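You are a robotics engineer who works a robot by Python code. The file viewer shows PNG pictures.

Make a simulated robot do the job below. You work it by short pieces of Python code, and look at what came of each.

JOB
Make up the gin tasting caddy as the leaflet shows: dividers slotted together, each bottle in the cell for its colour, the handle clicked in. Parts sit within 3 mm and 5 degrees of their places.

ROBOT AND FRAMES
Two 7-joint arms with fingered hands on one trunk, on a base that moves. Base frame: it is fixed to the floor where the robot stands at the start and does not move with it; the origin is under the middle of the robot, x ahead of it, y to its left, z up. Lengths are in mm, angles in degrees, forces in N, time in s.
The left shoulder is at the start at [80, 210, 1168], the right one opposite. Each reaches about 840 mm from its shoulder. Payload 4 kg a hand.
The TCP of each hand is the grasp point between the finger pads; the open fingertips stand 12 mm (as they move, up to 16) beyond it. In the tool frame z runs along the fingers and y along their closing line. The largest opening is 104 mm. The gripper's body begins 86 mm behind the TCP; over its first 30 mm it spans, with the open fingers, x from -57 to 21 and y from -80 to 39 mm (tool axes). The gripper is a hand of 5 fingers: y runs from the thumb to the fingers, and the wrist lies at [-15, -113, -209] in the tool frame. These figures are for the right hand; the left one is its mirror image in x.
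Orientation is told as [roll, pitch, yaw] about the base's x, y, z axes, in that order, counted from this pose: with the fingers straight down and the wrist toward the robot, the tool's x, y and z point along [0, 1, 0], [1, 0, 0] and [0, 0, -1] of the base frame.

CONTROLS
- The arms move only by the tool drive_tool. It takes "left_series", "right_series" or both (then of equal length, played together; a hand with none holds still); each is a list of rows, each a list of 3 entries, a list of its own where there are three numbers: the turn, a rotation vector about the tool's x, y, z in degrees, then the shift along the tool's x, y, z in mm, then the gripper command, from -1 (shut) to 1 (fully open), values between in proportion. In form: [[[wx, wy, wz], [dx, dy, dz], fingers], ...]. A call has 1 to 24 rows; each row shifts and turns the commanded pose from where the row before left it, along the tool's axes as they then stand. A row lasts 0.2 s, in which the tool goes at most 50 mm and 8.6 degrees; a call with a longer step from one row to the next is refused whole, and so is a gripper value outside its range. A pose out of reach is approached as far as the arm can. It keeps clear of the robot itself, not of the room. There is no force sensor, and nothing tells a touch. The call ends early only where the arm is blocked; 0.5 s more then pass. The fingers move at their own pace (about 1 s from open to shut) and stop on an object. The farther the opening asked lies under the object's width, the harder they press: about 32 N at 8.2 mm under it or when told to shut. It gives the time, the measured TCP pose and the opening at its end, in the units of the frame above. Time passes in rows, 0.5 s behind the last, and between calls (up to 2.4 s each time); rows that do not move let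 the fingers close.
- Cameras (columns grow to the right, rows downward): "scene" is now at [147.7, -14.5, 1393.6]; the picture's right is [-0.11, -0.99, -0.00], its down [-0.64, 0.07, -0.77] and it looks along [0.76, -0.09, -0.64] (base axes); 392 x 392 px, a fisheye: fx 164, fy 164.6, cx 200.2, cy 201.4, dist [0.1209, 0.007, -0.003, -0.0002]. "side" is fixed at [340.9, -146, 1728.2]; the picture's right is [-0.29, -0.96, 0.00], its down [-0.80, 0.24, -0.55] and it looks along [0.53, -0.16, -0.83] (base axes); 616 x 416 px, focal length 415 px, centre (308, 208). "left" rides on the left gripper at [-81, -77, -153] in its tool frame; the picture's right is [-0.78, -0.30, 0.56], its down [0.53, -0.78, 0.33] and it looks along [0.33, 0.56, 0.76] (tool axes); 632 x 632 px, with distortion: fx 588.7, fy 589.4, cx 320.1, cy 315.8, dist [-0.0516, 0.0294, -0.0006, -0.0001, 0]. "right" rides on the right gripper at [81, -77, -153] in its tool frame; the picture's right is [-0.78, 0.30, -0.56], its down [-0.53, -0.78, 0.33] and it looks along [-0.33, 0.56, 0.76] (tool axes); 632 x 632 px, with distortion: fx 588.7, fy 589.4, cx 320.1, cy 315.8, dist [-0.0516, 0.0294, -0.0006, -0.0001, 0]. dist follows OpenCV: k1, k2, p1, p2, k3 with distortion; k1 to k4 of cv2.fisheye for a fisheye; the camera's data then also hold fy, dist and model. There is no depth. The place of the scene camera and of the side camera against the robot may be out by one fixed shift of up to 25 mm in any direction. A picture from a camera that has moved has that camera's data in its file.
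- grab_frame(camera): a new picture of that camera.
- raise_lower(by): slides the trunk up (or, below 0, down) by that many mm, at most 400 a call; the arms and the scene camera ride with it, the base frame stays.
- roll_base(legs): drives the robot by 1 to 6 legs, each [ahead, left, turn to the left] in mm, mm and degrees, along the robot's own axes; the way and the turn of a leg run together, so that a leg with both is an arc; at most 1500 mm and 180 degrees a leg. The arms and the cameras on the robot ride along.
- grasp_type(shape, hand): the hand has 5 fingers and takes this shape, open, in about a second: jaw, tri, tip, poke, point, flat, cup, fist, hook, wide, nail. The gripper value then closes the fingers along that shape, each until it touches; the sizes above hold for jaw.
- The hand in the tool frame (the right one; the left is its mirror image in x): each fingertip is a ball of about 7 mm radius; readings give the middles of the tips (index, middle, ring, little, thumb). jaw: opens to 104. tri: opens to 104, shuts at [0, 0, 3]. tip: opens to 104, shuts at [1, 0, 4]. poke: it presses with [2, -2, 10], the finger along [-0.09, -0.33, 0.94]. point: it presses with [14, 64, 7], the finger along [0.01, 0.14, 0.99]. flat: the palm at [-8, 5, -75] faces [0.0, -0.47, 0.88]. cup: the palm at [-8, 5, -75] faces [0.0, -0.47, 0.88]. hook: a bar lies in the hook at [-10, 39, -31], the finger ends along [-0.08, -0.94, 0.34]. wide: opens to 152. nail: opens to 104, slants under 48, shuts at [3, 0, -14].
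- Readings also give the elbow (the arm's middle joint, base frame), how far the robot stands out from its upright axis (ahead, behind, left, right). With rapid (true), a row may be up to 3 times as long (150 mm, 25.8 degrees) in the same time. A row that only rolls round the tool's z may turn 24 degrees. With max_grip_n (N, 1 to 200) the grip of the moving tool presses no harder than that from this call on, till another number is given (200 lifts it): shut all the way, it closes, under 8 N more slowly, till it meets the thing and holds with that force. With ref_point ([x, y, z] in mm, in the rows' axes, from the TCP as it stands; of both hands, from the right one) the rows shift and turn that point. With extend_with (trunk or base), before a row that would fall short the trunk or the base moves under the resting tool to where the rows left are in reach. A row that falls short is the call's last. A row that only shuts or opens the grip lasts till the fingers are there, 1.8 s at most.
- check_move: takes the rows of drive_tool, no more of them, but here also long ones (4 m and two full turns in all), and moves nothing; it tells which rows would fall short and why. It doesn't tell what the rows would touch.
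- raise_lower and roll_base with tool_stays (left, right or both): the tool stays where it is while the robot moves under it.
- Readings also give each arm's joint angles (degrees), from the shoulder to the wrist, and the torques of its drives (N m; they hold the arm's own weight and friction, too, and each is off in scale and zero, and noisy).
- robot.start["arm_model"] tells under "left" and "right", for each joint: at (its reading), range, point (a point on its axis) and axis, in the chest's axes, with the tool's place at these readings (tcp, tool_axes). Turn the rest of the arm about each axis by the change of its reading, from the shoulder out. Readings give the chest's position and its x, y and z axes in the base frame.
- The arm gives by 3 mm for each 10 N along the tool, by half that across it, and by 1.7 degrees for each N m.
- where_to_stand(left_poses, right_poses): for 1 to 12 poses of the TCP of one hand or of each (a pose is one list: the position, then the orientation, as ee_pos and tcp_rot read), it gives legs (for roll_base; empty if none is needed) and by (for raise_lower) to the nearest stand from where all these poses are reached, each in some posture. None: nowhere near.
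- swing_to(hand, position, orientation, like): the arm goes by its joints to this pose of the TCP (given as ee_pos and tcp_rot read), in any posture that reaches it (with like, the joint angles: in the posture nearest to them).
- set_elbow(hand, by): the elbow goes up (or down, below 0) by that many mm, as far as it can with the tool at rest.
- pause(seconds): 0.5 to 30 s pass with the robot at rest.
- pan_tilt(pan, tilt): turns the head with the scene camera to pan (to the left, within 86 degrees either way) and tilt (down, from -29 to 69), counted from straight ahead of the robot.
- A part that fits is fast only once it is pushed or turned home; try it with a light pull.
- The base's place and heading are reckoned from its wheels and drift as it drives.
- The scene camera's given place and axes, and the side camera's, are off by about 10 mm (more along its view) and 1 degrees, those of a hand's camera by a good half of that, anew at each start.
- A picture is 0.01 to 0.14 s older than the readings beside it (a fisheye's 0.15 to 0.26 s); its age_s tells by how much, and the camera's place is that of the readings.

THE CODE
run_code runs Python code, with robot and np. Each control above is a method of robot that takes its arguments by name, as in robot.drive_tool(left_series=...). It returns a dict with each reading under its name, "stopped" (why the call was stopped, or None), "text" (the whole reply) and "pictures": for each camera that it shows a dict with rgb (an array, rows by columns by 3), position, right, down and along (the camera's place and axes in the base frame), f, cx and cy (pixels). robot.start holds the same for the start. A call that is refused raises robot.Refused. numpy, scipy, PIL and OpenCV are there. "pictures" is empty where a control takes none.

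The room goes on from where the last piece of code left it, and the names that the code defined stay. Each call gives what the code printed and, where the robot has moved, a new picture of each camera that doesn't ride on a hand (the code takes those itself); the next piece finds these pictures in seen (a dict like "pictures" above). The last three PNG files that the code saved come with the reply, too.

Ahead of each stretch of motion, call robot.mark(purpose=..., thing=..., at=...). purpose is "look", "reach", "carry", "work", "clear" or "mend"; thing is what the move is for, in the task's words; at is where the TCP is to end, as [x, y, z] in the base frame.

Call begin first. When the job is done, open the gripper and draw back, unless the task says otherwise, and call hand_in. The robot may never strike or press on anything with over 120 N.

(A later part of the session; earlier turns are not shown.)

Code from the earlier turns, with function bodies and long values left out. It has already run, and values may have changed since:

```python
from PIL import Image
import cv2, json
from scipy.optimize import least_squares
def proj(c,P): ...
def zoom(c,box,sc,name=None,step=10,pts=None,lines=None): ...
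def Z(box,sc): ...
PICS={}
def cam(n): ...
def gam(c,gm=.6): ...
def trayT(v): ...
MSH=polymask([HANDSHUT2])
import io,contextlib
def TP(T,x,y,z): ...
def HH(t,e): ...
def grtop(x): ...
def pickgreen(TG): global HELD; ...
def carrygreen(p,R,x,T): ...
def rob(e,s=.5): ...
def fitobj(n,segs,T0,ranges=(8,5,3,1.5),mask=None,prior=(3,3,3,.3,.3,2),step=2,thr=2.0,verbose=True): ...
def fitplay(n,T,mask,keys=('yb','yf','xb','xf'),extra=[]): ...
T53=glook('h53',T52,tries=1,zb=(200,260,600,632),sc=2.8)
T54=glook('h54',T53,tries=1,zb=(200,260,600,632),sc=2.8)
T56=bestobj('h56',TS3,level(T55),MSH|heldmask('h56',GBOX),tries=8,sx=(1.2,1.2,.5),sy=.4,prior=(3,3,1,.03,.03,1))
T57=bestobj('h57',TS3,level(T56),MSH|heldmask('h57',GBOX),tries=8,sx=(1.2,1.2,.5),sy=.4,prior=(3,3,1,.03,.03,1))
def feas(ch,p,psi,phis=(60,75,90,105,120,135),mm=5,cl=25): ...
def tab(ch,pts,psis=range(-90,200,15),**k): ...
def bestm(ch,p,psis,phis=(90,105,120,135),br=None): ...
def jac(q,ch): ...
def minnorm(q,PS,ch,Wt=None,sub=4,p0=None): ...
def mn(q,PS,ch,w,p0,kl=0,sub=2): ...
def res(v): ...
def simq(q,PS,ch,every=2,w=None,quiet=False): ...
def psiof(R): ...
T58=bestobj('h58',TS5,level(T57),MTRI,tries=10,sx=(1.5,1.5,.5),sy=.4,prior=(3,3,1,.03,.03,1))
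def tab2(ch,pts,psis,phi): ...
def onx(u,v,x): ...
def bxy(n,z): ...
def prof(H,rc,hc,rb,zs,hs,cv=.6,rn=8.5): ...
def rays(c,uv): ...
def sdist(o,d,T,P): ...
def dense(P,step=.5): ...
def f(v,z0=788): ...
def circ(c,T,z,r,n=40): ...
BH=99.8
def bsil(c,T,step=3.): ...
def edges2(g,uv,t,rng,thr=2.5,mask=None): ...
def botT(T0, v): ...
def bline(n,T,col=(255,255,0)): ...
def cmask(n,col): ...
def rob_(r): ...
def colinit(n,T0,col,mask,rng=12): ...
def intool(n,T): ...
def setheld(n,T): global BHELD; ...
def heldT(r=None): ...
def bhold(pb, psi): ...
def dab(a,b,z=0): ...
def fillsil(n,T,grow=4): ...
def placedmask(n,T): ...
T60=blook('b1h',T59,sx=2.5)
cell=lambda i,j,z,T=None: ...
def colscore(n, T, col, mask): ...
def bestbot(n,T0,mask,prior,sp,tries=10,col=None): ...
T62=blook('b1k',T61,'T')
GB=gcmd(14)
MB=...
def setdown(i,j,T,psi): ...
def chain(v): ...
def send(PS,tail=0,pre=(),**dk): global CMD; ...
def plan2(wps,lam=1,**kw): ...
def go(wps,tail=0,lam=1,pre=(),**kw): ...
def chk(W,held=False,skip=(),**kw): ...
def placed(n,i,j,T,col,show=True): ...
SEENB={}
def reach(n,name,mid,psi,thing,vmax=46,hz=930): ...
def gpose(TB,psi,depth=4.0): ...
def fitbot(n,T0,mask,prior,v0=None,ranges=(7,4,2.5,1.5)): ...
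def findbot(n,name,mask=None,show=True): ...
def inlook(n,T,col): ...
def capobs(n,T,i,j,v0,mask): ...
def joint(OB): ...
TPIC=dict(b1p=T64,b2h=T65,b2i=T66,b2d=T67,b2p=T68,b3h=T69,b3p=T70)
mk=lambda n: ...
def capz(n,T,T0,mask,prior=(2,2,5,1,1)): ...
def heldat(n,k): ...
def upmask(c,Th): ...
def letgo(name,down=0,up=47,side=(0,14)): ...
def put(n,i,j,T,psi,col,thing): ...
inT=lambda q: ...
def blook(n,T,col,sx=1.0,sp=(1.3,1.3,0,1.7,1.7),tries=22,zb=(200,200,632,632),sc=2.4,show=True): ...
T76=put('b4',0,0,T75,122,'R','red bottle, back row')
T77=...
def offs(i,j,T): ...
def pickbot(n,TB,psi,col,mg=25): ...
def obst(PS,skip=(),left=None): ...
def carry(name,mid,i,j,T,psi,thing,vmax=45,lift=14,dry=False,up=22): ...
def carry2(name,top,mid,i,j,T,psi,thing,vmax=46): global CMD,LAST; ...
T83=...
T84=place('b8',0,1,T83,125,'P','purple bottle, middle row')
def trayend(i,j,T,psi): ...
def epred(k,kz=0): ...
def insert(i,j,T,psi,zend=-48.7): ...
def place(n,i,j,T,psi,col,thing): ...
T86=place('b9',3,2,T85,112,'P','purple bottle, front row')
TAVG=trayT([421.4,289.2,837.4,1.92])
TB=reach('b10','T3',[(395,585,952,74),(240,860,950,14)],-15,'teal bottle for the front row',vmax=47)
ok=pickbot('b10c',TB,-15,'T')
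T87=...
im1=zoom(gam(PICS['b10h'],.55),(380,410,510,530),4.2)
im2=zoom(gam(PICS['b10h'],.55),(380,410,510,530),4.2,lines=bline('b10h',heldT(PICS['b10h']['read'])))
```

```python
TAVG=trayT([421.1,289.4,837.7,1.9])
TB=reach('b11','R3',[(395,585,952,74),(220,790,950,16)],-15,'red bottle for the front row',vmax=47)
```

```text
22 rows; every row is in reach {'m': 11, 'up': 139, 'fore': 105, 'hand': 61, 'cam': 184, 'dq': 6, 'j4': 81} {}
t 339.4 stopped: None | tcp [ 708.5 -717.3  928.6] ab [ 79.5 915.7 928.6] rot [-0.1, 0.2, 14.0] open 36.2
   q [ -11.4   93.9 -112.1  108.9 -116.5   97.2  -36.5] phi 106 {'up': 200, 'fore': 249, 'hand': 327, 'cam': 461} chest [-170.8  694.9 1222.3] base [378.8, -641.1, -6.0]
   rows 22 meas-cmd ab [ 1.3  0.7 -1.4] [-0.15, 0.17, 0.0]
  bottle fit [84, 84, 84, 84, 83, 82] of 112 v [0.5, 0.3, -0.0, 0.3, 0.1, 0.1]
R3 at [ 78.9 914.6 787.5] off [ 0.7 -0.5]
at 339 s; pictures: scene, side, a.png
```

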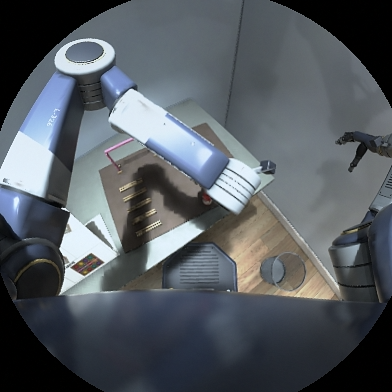

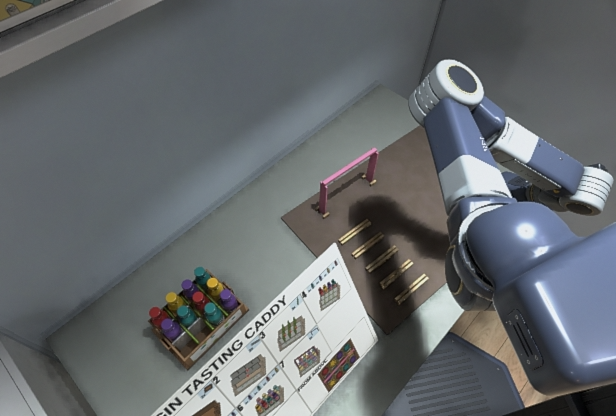

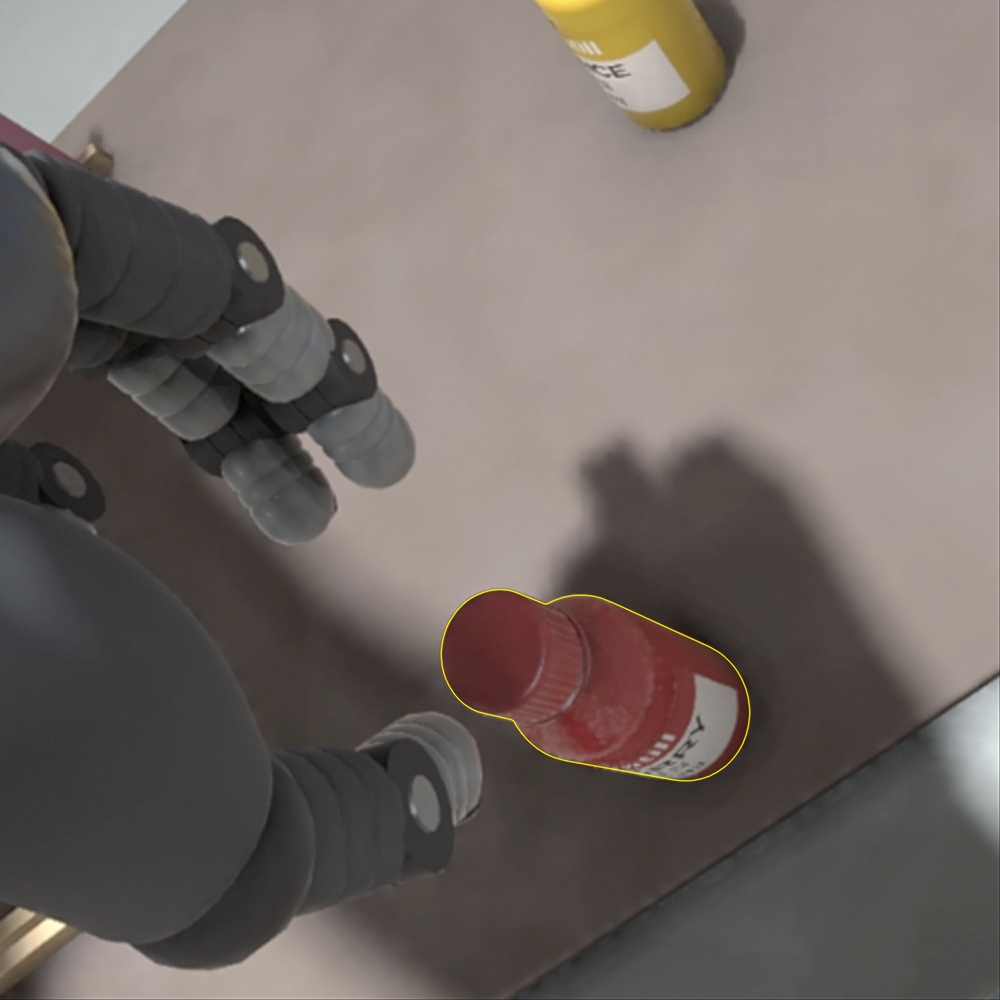

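```python
ok=pickbot('b11c',TB,-15,'R')
if ok and carry('R3',[(170,835,855,4),(392,605,888,66)],1,2,TAVG,125,'red bottle, front row',vmax=49,lift=16):
    T89=blook('b11h',TAVG,'R',sx=.8)
```

```text
t 340.6 stopped: None | tcp [ 705.  -716.   882.4] ab [ 77.1 912.8 882.4] rot [-0.1, 0.2, 14.0] open 28.6
   q [ -13.3   88.5 -118.2  105.9 -121.9   93.7  -33.4] phi 107 {'up': 195, 'fore': 240, 'hand': 317, 'cam': 449} chest [-170.7  695.  1222.3] base [378.8, -641.1, -6.0]
   rows 4 meas-cmd ab [-0.8 -0.4 -1.4] [-0.15, 0.17, 0.0]
t 341.9 stopped: None | tcp [ 704.9 -715.9  882.4] ab [ 77.1 912.7 882.4] rot [-0.1, 0.2, 14.0] open 15.9
   q [ -13.2   88.5 -118.2  105.9 -121.9   93.7  -33.4] phi 107 {'up': 195, 'fore': 240, 'hand': 316, 'cam': 448} chest [-170.7  695.  1222.3] base [378.8, -641.1, -6.0]
   rows 1 meas-cmd ab [-0.9 -0.6 -1.4] [-0.15, 0.17, 0.0]
  tips [[-9.5, 14.8, 3.7], [9.5, 12.9, 3.2], [-0.3, -15.4, 2.9]]
   camera reading differs by [ 1.6 -0.8  0.5]
  bottle fit [91, 90, 90, 90, 90, 82, 80, 71] of 129 v [-0.0, -0.4, 0.0, -0.1, 0.8, 0.1]
  in tool [-1.6  1.5 -5.4] [-0.7  0.5 94.4]
24 rows; every row is in reach {'m': 11, 'up': 171, 'fore': 125, 'hand': 62, 'cam': 196, 'dq': 8, 'j4': 72} {'handle': 50, 'Y2': 146}
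t 347.8 stopped: None | tcp [659.8 -10.3 946.8] ab [379.7 273.7 946.8] rot [-0.6, -0.6, 153.7] open 17.1
   q [  91.2   98.8 -117.8   72.1  -97.8   94.6  -40.7] phi 118 {'up': 186, 'fore': 113, 'hand': 64, 'cam': 198} chest [-171.2  692.2 1223.8] base [378.8, -641.1, -6.0]
   rows 24 meas-cmd ab [ 0.6  0.8 -1.2] [0.06, -0.03, -0.3]
  bottle fit [86, 85, 84, 83, 77, 75, 75, 73] of 128 v [0.6, 0.1, -0.0, -0.5, 0.6, -0.0]
  bottle fit [86, 86, 85, 84, 77, 64] of 128 v [-0.0, -0.0, -0.0, 0.0, -0.0, -0.1]
[127, 126, 126, 126, 126, 126, 126, 125] at [421.7 289.5 837.6] [0.0, -0.0, 1.81]
  bottom [-18.8 -40.9  14.3] cap [-19.  -39.7 114.1] in tool [-2.1  1.  -5.4] [-0.1  0.5 94.4]
  tips [[-9.5, 14.8, 3.7], [9.1, 12.7, 2.4], [0.0, -15.3, 1.0]]
at 348 s; pictures: scene, side, b.png, a.png
```

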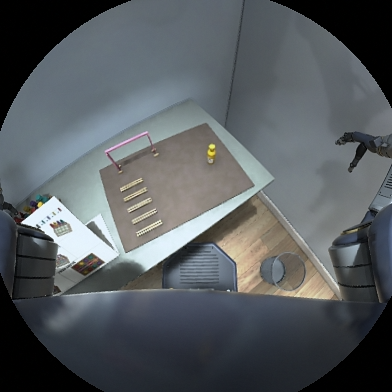

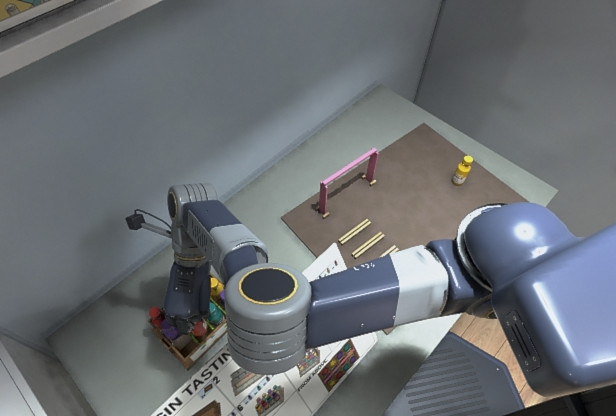

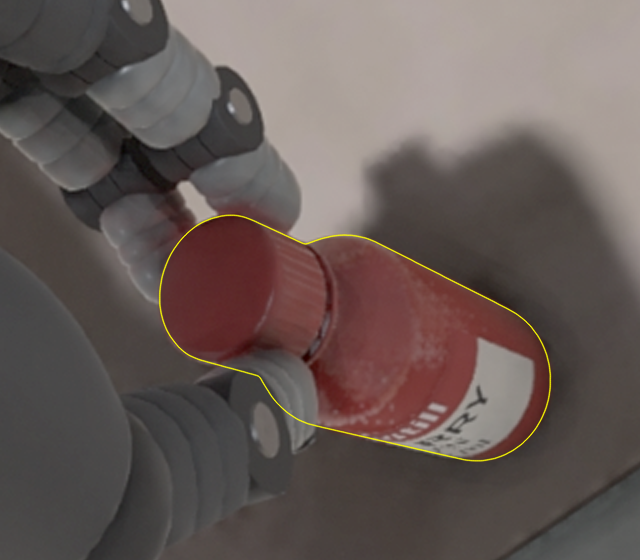

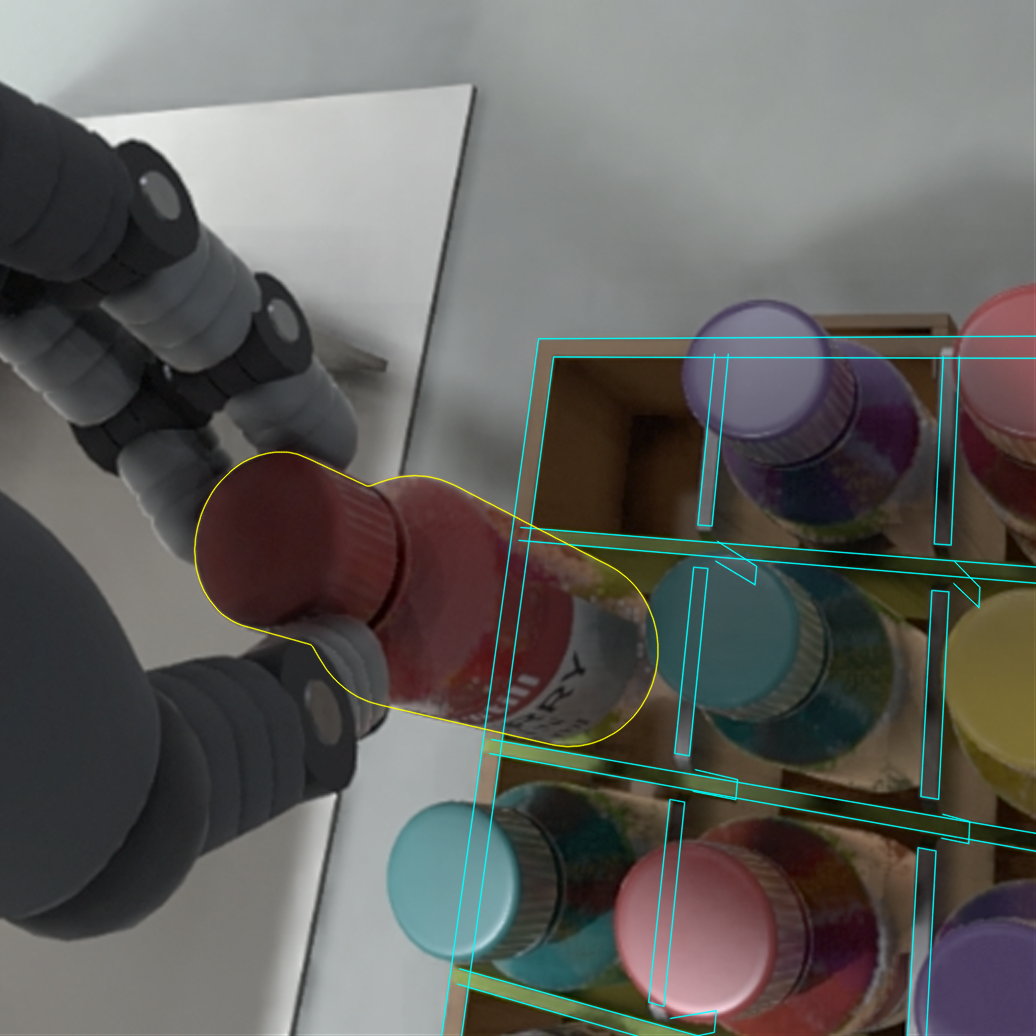

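```python
EM0=dab(1.1,.6,0)
T90=place('b11',1,2,T89,125,'R','red bottle, front row')
```

```text
t 350.3 stopped: None | tcp [658.9  -9.3 885.6] ab [379.4 272.4 885.6] rot [-1.4, 0.0, 153.9] open 15.5
   q [  89.8   91.8 -121.7   69.1 -101.7   88.7  -37.5] phi 118 {'up': 150, 'fore': 69, 'hand': 83, 'cam': 191} chest [-171.   693.  1223.5] base [378.8, -641.1, -6.0]
   rows 10 meas-cmd ab [0.8 0.3 2.4] [0.08, -0.36, -0.1]
[107, 107, 107, 106, 106, 106, 69, 63] at [421.3 289.  837.6] [-0.0, 0.0, 1.91]
  expected bottom [-19.4 -39.4 -46.2] shift in grip [0.1, -0.2, -0.0, -0.3, 0.5, 0.0] score 49 of 75
  tips [[-8.4, 14.3, 4.3], [8.8, 12.1, 2.9], [0.1, -16.0, 3.5]] [-0.1, 12.75, 2.09, -0.36, -0.07, 0.54, 0.04]
  torques before [-0.26, 15.0, 2.75, -1.22, -0.7, 0.79, 0.13]
t 352.8 stopped: None | tcp [667.5 -21.5 931.6] ab [381.  287.2 931.6] rot [-1.2, 0.1, 153.8] open 33.2
   q [  90.5   97.6 -118.7   73.7  -98.1   93.1  -37.3] phi 118 {'up': 179, 'fore': 103, 'hand': 66, 'cam': 194} chest [-170.7  692.8 1223.5] base [378.8, -641.1, -6.0]
   rows 6 meas-cmd ab [2.4 1.2 1.4] [-0.14, -0.36, -0.2]
[88, 88, 67, 67, 67, 54, 54, 50] at [422.6 290.3 837.4] [0.0, -0.0, 1.96]
  cell (2, 1) off [-0.6 -0.9]
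  cell (1, 1) off [-1.2 -1.4]
  cell (0, 1) off [0.1 0.8]
  cell (1, 2) off [1.1 1.8]
at 353 s; pictures: scene, side, b.png, a.png
```

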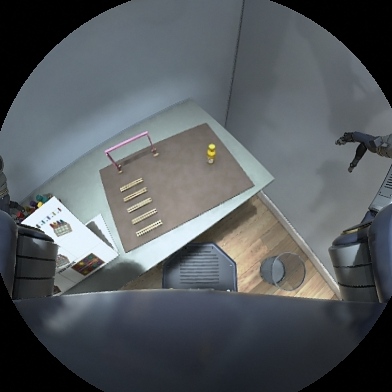

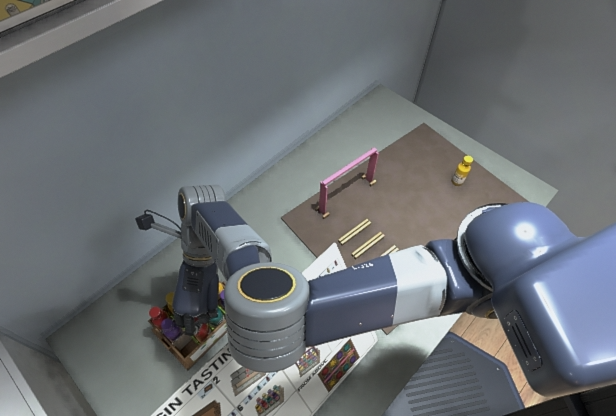

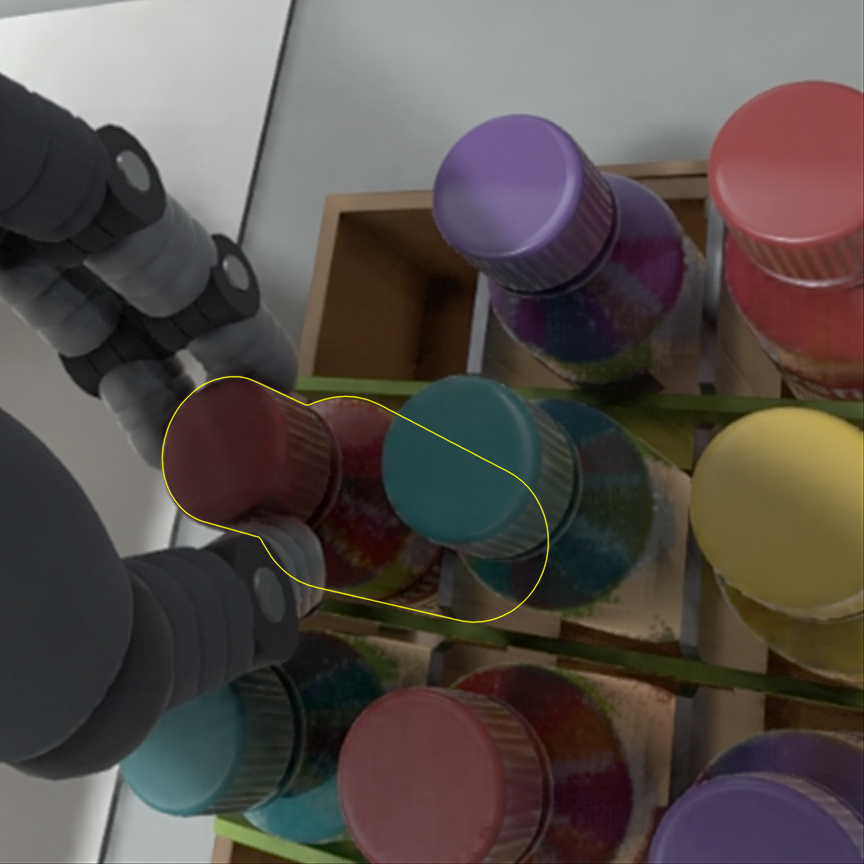

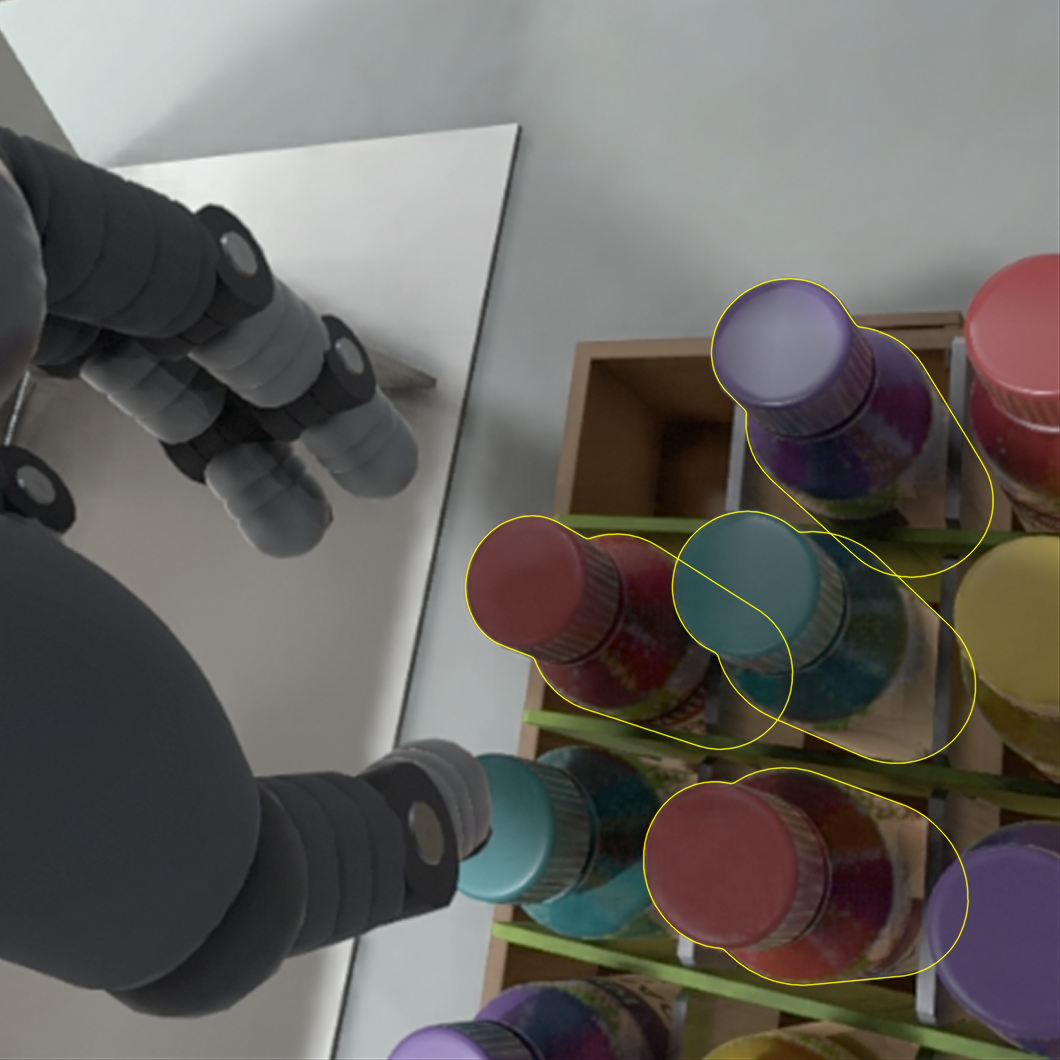

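```python
TB=reach('b12','Y2',[(395,585,952,74),(270,880,950,16)],0,'yellow bottle for the front row',vmax=47)
```

```text
21 rows; every row is in reach {'m': 14, 'up': 140, 'fore': 102, 'hand': 61, 'cam': 181, 'dq': 7, 'j4': 70} {}
t 358.1 stopped: None | tcp [ 881.6 -755.   929.8] ab [ 212.7 1032.6  929.8] rot [-0.1, -0.2, 28.9] open 33.2
   q [ -10.4   91.9 -110.1   71.8 -114.9   89.6  -58.7] phi 108 {'up': 193, 'fore': 238, 'hand': 418, 'cam': 544} chest [-170.4  694.8 1221. ] base [378.8, -641.1, -6.0]
   rows 21 meas-cmd ab [-2.3 -1.  -0.2] [0.01, -0.22, -0.1]
  bottle fit [92, 92, 92, 92, 92, 92] of 115 v [0.3, 1.1, -0.0, 0.2, 0.1, -0.0]
Y2 at [ 214.8 1034.2  787.5] off [-0.2  0.6]
at 358 s; pictures: scene, side, a.png
```

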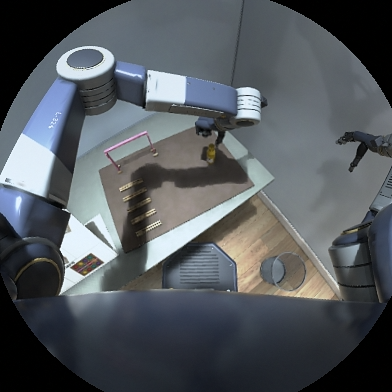

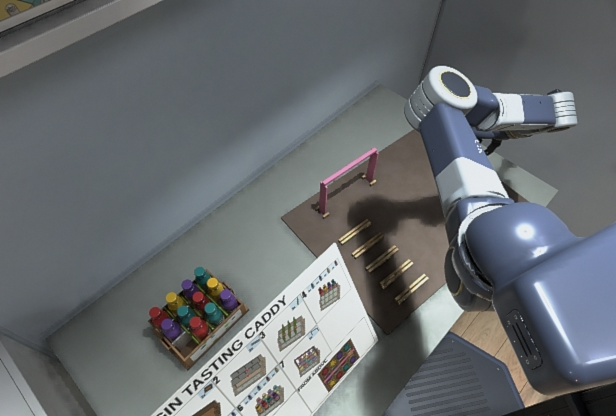

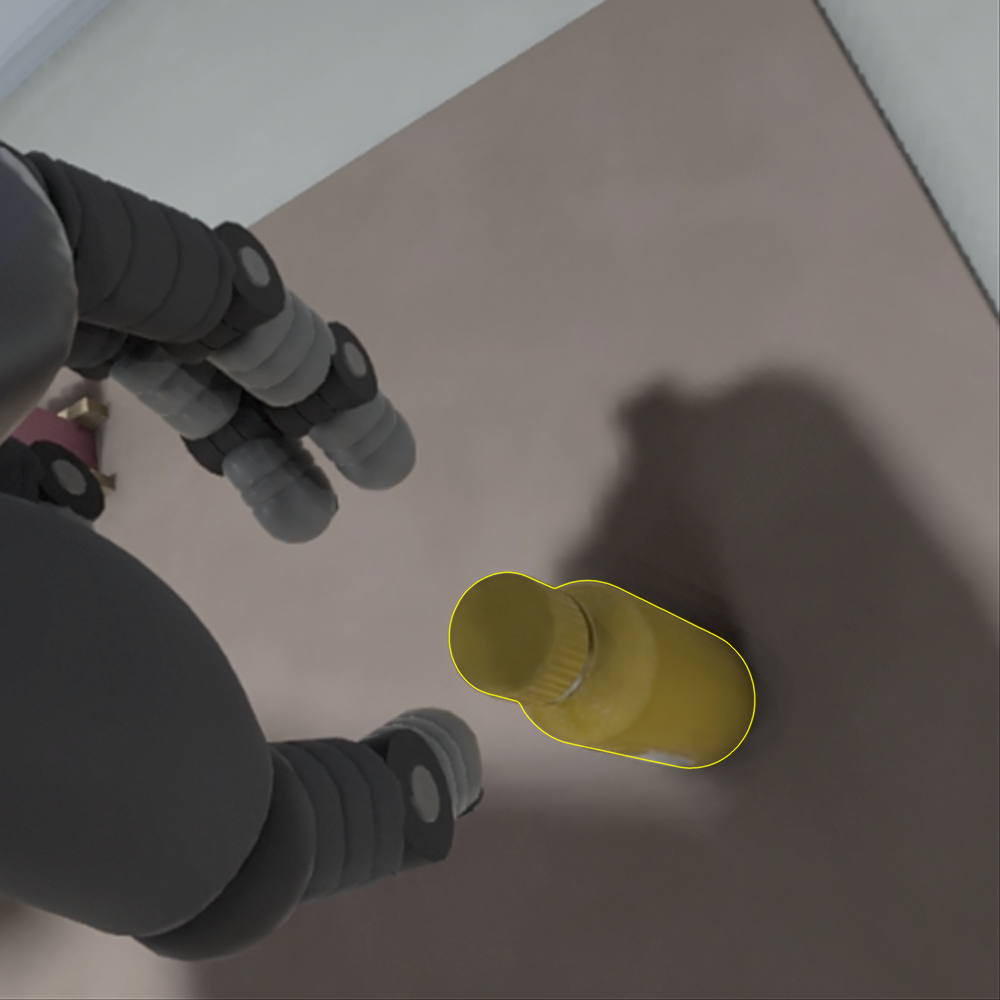

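```python
ok=pickbot('b12c',TB,0,'Y')
def marks(n,T,mask):
    out=[]
    for (k,l),obs in SEENB.items():
        ref=np.median([o[1] for o in obs[-4:]],0); T0=(np.eye(3),cell(k,l,-45,T)+T[0]@np.r_[ref,0]); c=cam(n)
        uv=circ(c,T0,BH-1,11); vis=((uv>4)&(uv<627)).all(1)&~mask[np.clip(uv[:,1],0,631).astype(int),np.clip(uv[:,0],0,631).astype(int)]
        if vis.mean()<.8: continue
        up=np.zeros((632,632),np.uint8); cv2.fillConvexPoly(up,cv2.convexHull(np.round(np.vstack([circ(c,T0,84,15),circ(c,T0,BH+1,15)])).astype(np.int32)),1)
        with contextlib.redirect_stdout(io.StringIO()): Tb=bestbot(n,T0,mask|(up==0),(2,2,.3,.2,.2),(1.,1.,0,0,0),6)
        out.append(((k,l),np.round((T[0].T@(Tb[1]-T0[1]))[:2],1).tolist()))
    print('  known caps seen off by',out)
if ok and carry('Y2',[(258,920,860,16),(392,605,890,70)],0,2,TAVG,127,'yellow bottle, front row',vmax=49.7,lift=18,up=20):
    T91=blook('b12h',TAVG,'Y',sx=.8); marks('b12h',T91,MB|MSH)
```

```text
t 359.4 stopped: None | tcp [ 882.3 -753.8  885. ] ab [ 213.9 1031.9  885. ] rot [0.0, -0.2, 28.9] open 31.0
   q [ -11.7   86.9 -113.3   68.7 -117.7   85.6  -56.8] phi 108 {'up': 187, 'fore': 228, 'hand': 416, 'cam': 539} chest [-170.3  694.8 1221. ] base [378.8, -641.1, -6.0]
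   rows 4 meas-cmd ab [-0.8 -1.6  1.7] [0.1, -0.18, -0.1]
t 360.7 stopped: None | tcp [ 882.1 -753.6  884.5] ab [ 213.8 1031.6  884.5] rot [-0.1, -0.2, 28.9] open 15.0
   q [ -11.7   86.9 -113.4   68.8 -117.8   85.6  -56.8] phi 108 {'up': 187, 'fore': 228, 'hand': 416, 'cam': 539} chest [-170.4  694.8 1221.1] base [378.8, -641.1, -6.0]
   rows 1 meas-cmd ab [-0.9 -1.9  1.2] [0.01, -0.22, -0.1]
  tips [[-8.3, 14.9, 3.2], [9.6, 11.7, 2.2], [-0.7, -15.6, 3.3]]
  bottle fit [90, 90, 90, 53, 37, 33, 32, 29] of 125 v [0.4, 1.8, 0.1, 1.1, 2.7, 0.2]
  in tool [-1.6  2.1 -3.7] [ 2.9 -1.4 95.9]
23 rows; every row is in reach {'m': 13, 'up': 161, 'fore': 117, 'hand': 61, 'cam': 195, 'dq': 9, 'j4': 67} {'handle': 28}
t 366.5 stopped: None | tcp [638.9  24.8 946.7] ab [378.5 232.9 946.7] rot [-2.9, -1.9, 155.9] open 13.8
   q [  94.2   95.9 -114.8   68.  -104.2   95.3  -43.4] phi 114 {'up': 175, 'fore': 102, 'hand': 63, 'cam': 195} chest [-169.8  691.9 1222.1] base [378.8, -641.1, -6.0]
   rows 23 meas-cmd ab [ 0.1 -0.2 -2.9] [0.25, -0.26, -0.16]
  bottle fit [73, 59, 59, 57, 55, 53, 51, 49] of 126 v [2.8, -0.1, -0.0, 0.6, -0.3, 0.0]
  bottle fit [76, 76, 75, 64, 49, 24] of 126 v [0.2, -0.1, 0.0, 0.1, 0.1, 0.0]
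[72, 70, 69, 69, 68, 67, 66, 66] at [422.9 289.2 839. ] [-0.0, 0.0, 1.89]
  bottom [-59.4 -38.2  12.5] cap [-58.6 -39.6 112.3] in tool [-2.5 -0.6 -3.8] [ 0.7 -4.1 95.9]
  tips [[-9.3, 14.2, 5.2], [8.4, 13.1, 4.2], [-0.1, -17.9, 2.9]]
  known caps seen off by [((1, 1), [0.1, -0.1]), ((0, 1), [0.4, -0.3]), ((1, 2), [-0.1, -0.0])]
at 367 s; pictures: scene, side, b.png, a.png
```

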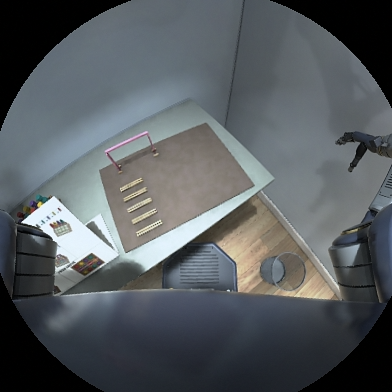

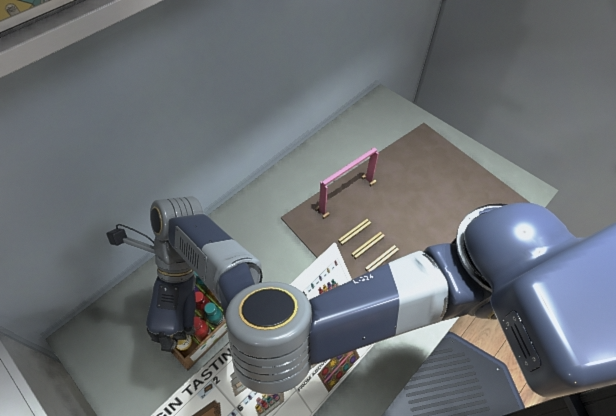

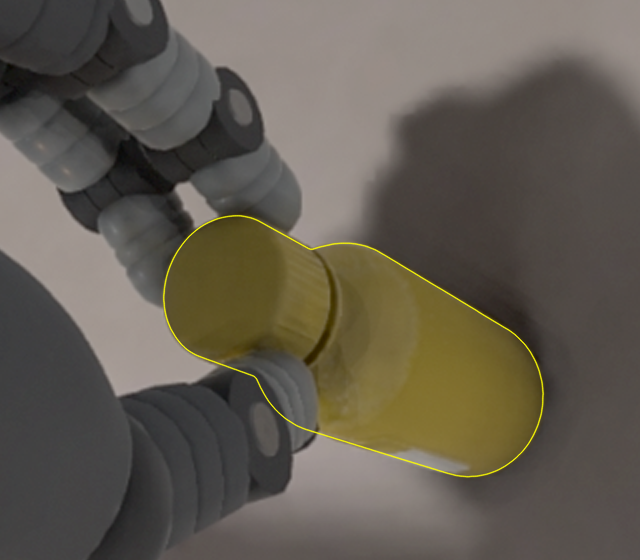

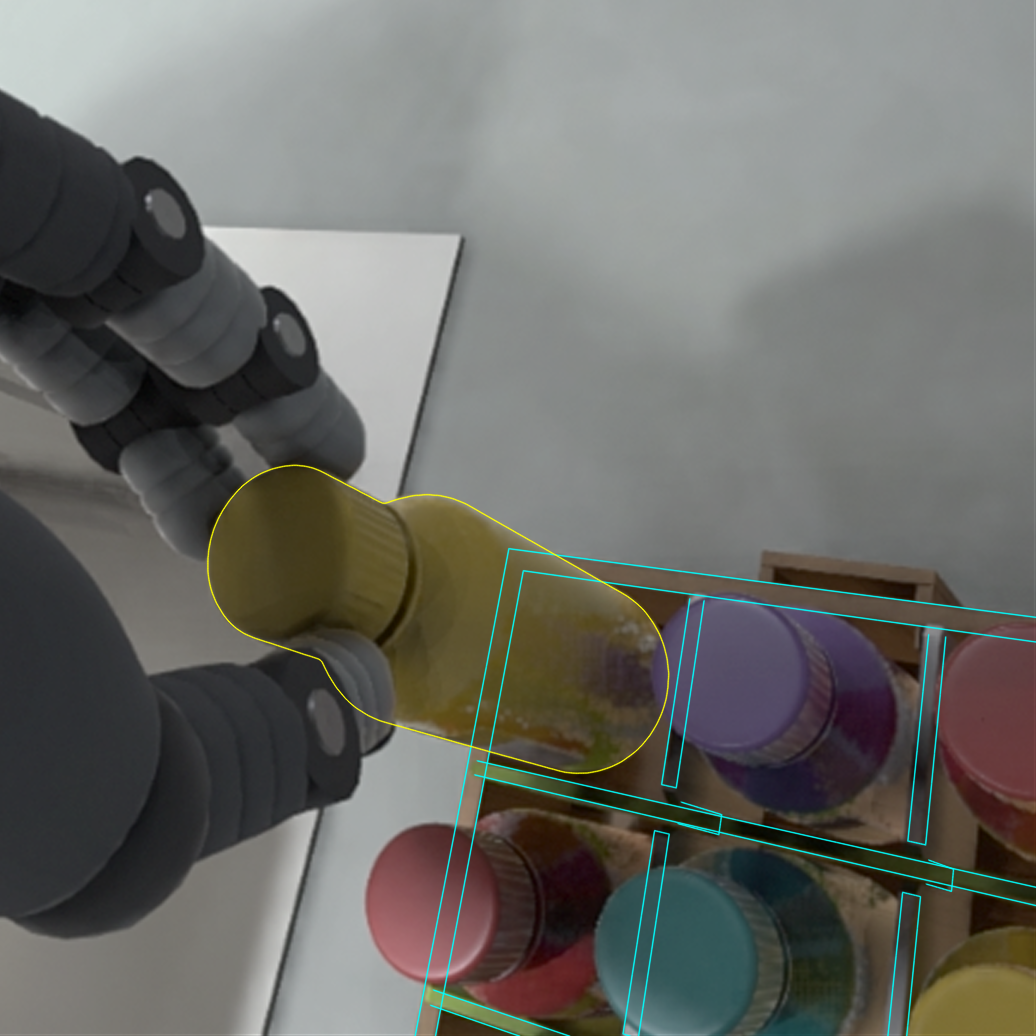

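```python
im1=zoom(gam(PICS['b12h'],.55),(380,410,510,535),4.2); im2=zoom(gam(PICS['b12h'],.55),(380,410,510,535),4.2,lines=bline('b12h',heldT(PICS['b12h']['read'])))
Image.fromarray(np.hstack([im1,im2])).save('a.png')
```

```text
at 367 s; pictures: a.png
```

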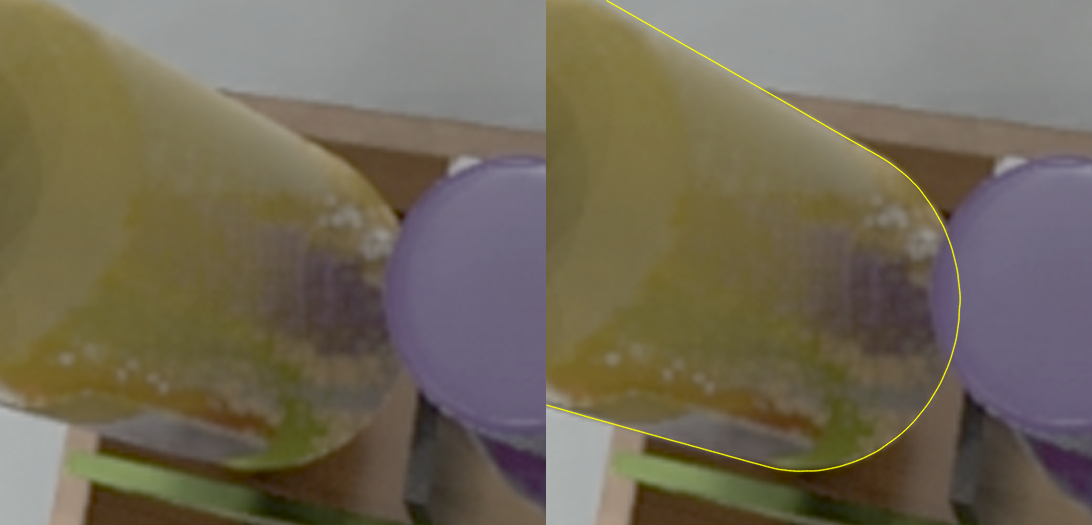

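```python
def insert(i,j,T,psi,zend=-49.5):
    z0=(T[0].T@(heldT()[1]-T[1]))[2]; d=np.linalg.norm(offs(i,j,T))
    def w(z,k,v,kz=0): p,R=bhold(cell(i,j,z,T)+dab(-.6,0),psi); return (p-epred(k,kz),R,GB,v)
    go([w(min(z0-.2,13),.55,1.5 if d>1.5 else 3,.8),w(-4,.35,6),w(-39,.2,12),w(zend,.2,4)],lam=1,ease=False,tail=0)
T92=put('b12',0,2,T91,127,'Y','yellow bottle, front row')
```

```text
t 369.2 stopped: None | tcp [638.2  24.8 888. ] ab [377.8 232.5 888. ] rot [-2.0, -1.7, 155.7] open 16.0
   q [  91.9   88.9 -118.5   62.7 -106.9   90.2  -42.4] phi 114 {'up': 139, 'fore': 60, 'hand': 85, 'cam': 192} chest [-171.1  693.2 1222.1] base [378.8, -641.1, -6.0]
   rows 11 meas-cmd ab [1.  1.7 2.5] [0.05, -0.31, -0.34]
   camera reading differs by [ 0.5  2.5 -1.3]
[47, 45, 45, 44, 43, 43, 23, 18] at [423.  289.6 838.6] [0.0, -0.0, 1.94]
  expected bottom [-60.  -39.4 -47.2] shift in grip [-0.9, -0.4, 0.2, -0.7, 0.5, 0.1] score 51 of 77
  tips [[-9.0, 13.7, 4.1], [9.3, 11.9, 2.6], [-0.1, -17.9, 2.9]] [-0.05, 12.57, 1.93, -0.42, -0.26, 0.39, 0.11]
  torques before [-0.47, 15.03, 2.73, -1.37, -0.77, 0.78, 0.07]
t 371.7 stopped: None | tcp [646.2  15.2 931. ] ab [380.2 244.8 931. ] rot [-2.0, -1.8, 156.0] open 34.6
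   q [  92.7   94.4 -116.    67.8 -103.7   94.8  -41.8] phi 114 {'up': 166, 'fore': 94, 'hand': 68, 'cam': 195} chest [-170.   692.  1223.1] base [378.8, -641.1, -6.0]
   rows 6 meas-cmd ab [ 3.3 -0.1 -1.5] [0.09, -0.22, -0.04]
[38, 37, 37, 37, 36, 32, 31, 19] at [422.5 289.2 838. ] [0.0, -0.0, 2.24]
  cell (1, 1) off [-0.9 -1.1]
  cell (0, 1) off [0.2 1. ]
  cell (0, 2) off [-0.   1.5]
at 372 s; pictures: scene, side, b.png, a.png
```

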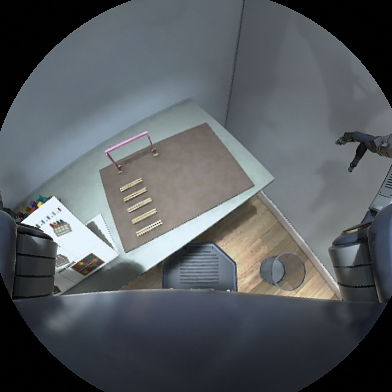

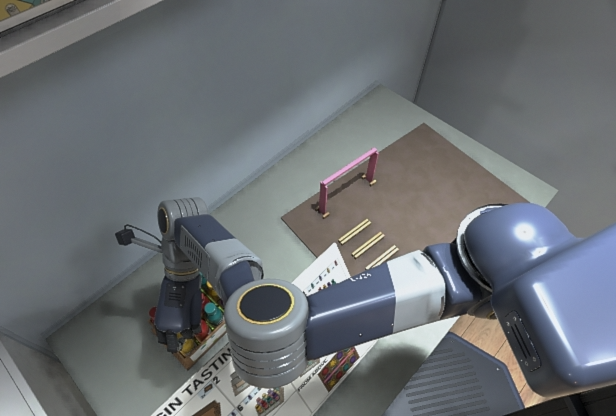

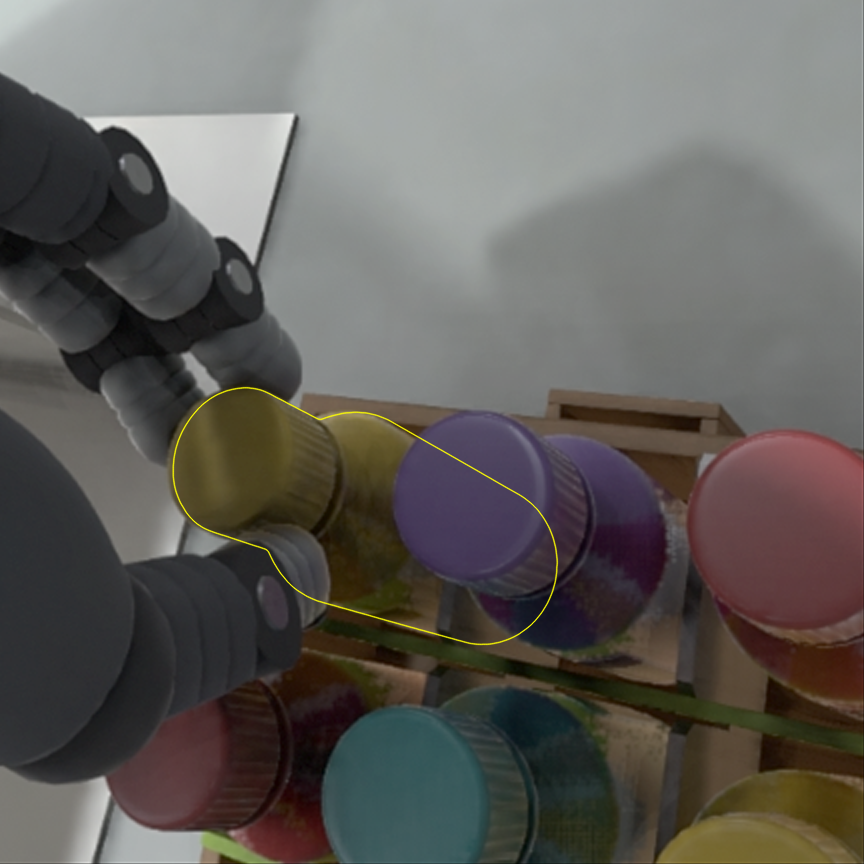

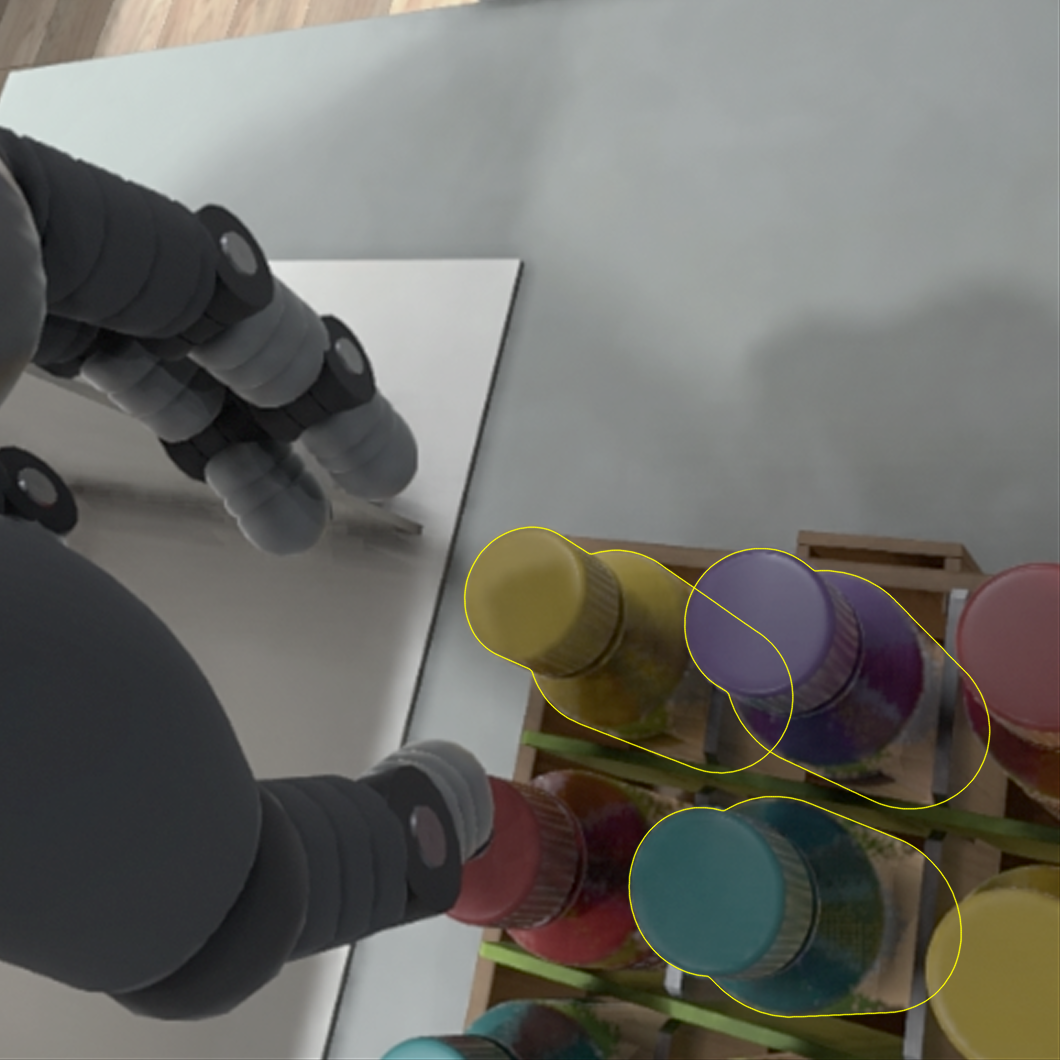

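```python
TPIC.update(h53=T53,h54=T54,h56=T56,h57=T57,h58=T58,b5h=T77,b9p=T86,b8h=T83,b12h=T91,b12p=T92,b8p=T84,b1h=T60,b1k=T62,b4p=T76)
def sockbox(n,sg,m=9):
    uv=proj(cam(n),[TP(TPIC[n],sg*x,y,z) for x in (83,91) for y in (-16,16) for z in (-10,-14)]); c_=uv.mean(0); return (c_[0]-62,c_[1]-34,c_[0]+62,c_[1]+34)
ims=[]
for n,sg in (('h54',1),('h57',1),('h58',1),('b9p',1),('b8h',-1),('b12h',-1),('b12p',-1),('b8p',-1)):
    ims.append(zoom(gam(PICS[n],.55),sockbox(n,sg),4.5)[:305,:557]); print(n,np.round(sockbox(n,sg),1))
Image.fromarray(np.vstack([np.hstack(ims[i:i+2]) for i in range(0,8,2)])).save('a.png')
```

```text
h54 [381.9 561.7 505.9 629.7]
h57 [316.5 560.1 440.5 628.1]
h58 [384.2 474.6 508.2 542.6]
b9p [481.7 462.4 605.7 530.4]
b8h [414.5 392.8 538.5 460.8]
b12h [492.1 408.7 616.1 476.7]
b12p [486.8 369.3 610.8 437.3]
b8p [395.6 356.3 519.6 424.3]
at 372 s; pictures: a.png
```

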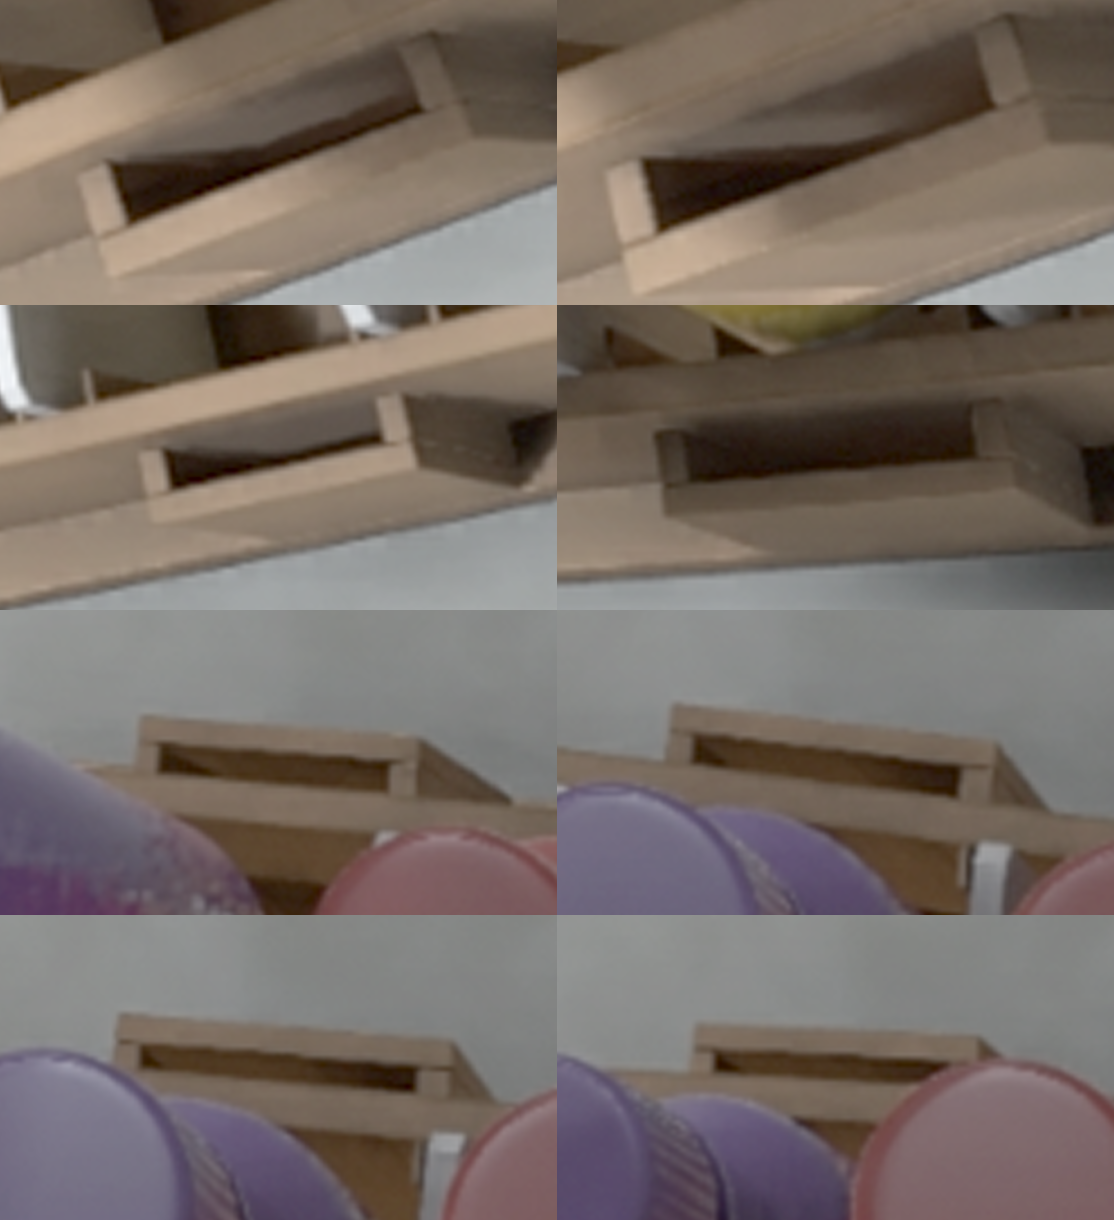

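```python
SO=[('h54',1,(0,0),dict(wfo=(79,176),wfi=(105,163),wbi=(400,45),wbo=(432,33),ifi=(128,227),ibi=(424,112),ofo=(110,280),obo=(472,138))),
('h57',1,(557,0),dict(wfo=(606,170),wfi=(640,158),wbi=(972,30),wbo=(1008,16),ifi=(656,231),ibi=(997,110),ofo=(632,294),obo=(1050,139))),
('h58',1,(0,305),dict(wfo=(139,452),wfi=(163,447),wbi=(376,398),wbo=(402,392),ifi=(171,492),ibi=(384,444),ofo=(154,522),obo=(417,466))),
('b9p',1,(557,305),dict(wfo=(656,433),wfi=(685,430),wbi=(972,404),wbo=(1004,400),ifi=(689,481),ibi=(977,460),ofo=(667,514),obo=(1016,488))),
('b8h',-1,(0,610),dict(ofo=(141,715),obo=(420,738),ifi=(160,743),ibi=(390,761))),
('b12h',-1,(557,610),dict(ofo=(674,704),obo=(998,744),ifi=(694,734),ibi=(961,766))),
('b12p',-1,(0,915),dict(ofo=(119,1013),obo=(454,1041),ifi=(141,1043),ibi=(418,1067))),
('b8p',-1,(557,915),dict(ofo=(697,1023),obo=(980,1036),ifi=(717,1050)))]
def sp(k,sg,v): return (sg*dict(w=v[0],i=v[1],o=v[2])[k[0]],(-1 if k[1]=='f' else 1)*(v[3] if k[2]=='i' else v[4])+v[6],v[5])
def f(v,sel):
    r=[]
    for n,sg,o,D in SO:
        if sg not in sel: continue
        z_=Z(sockbox(n,sg),4.5)
        for k,q in D.items(): r+=list(proj(cam(n),[TP(TPIC[n],*sp(k,sg,v))])[0]-z_(q[0]-o[0],q[1]-o[1]))
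    return np.r_[r,(v[0]-83)*(1 if sel==(1,) else 3),(v[5]+10)*.1,v[6]*3]
for sel in ((1,),(-1,),(1,-1)):
    s_=least_squares(f,[83,88,91,13,15.5,-10,0],args=(sel,)); print(sel,'wall,xi,xo,yi,yo,z,yc',np.round(s_.x,2).tolist(),'rms',round(np.sqrt(np.mean(s_.fun**2)),2))
ims=[zoom(gam(PICS['b3'],.6),(120,100,632,330),2.2),zoom(gam(PICS['b4'],.6),(0,0,512,260),2.2)]
Image.fromarray(np.vstack(ims)).save('a.png')
zoom(gam(PICS['b3'],.7),(0,0,632,400),1.8,'b.png')
```

```text
(1,) wall,xi,xo,yi,yo,z,yc [83.39, 88.12, 90.91, 12.76, 15.48, -9.85, 0.27] rms 0.39
(-1,) wall,xi,xo,yi,yo,z,yc [83.0, 88.14, 90.9, 12.75, 15.51, -10.94, -0.07] rms 0.55
(1, -1) wall,xi,xo,yi,yo,z,yc [83.3, 88.04, 90.82, 12.77, 15.51, -10.32, 0.09] rms 0.48
at 372 s; pictures: a.png, b.png
```

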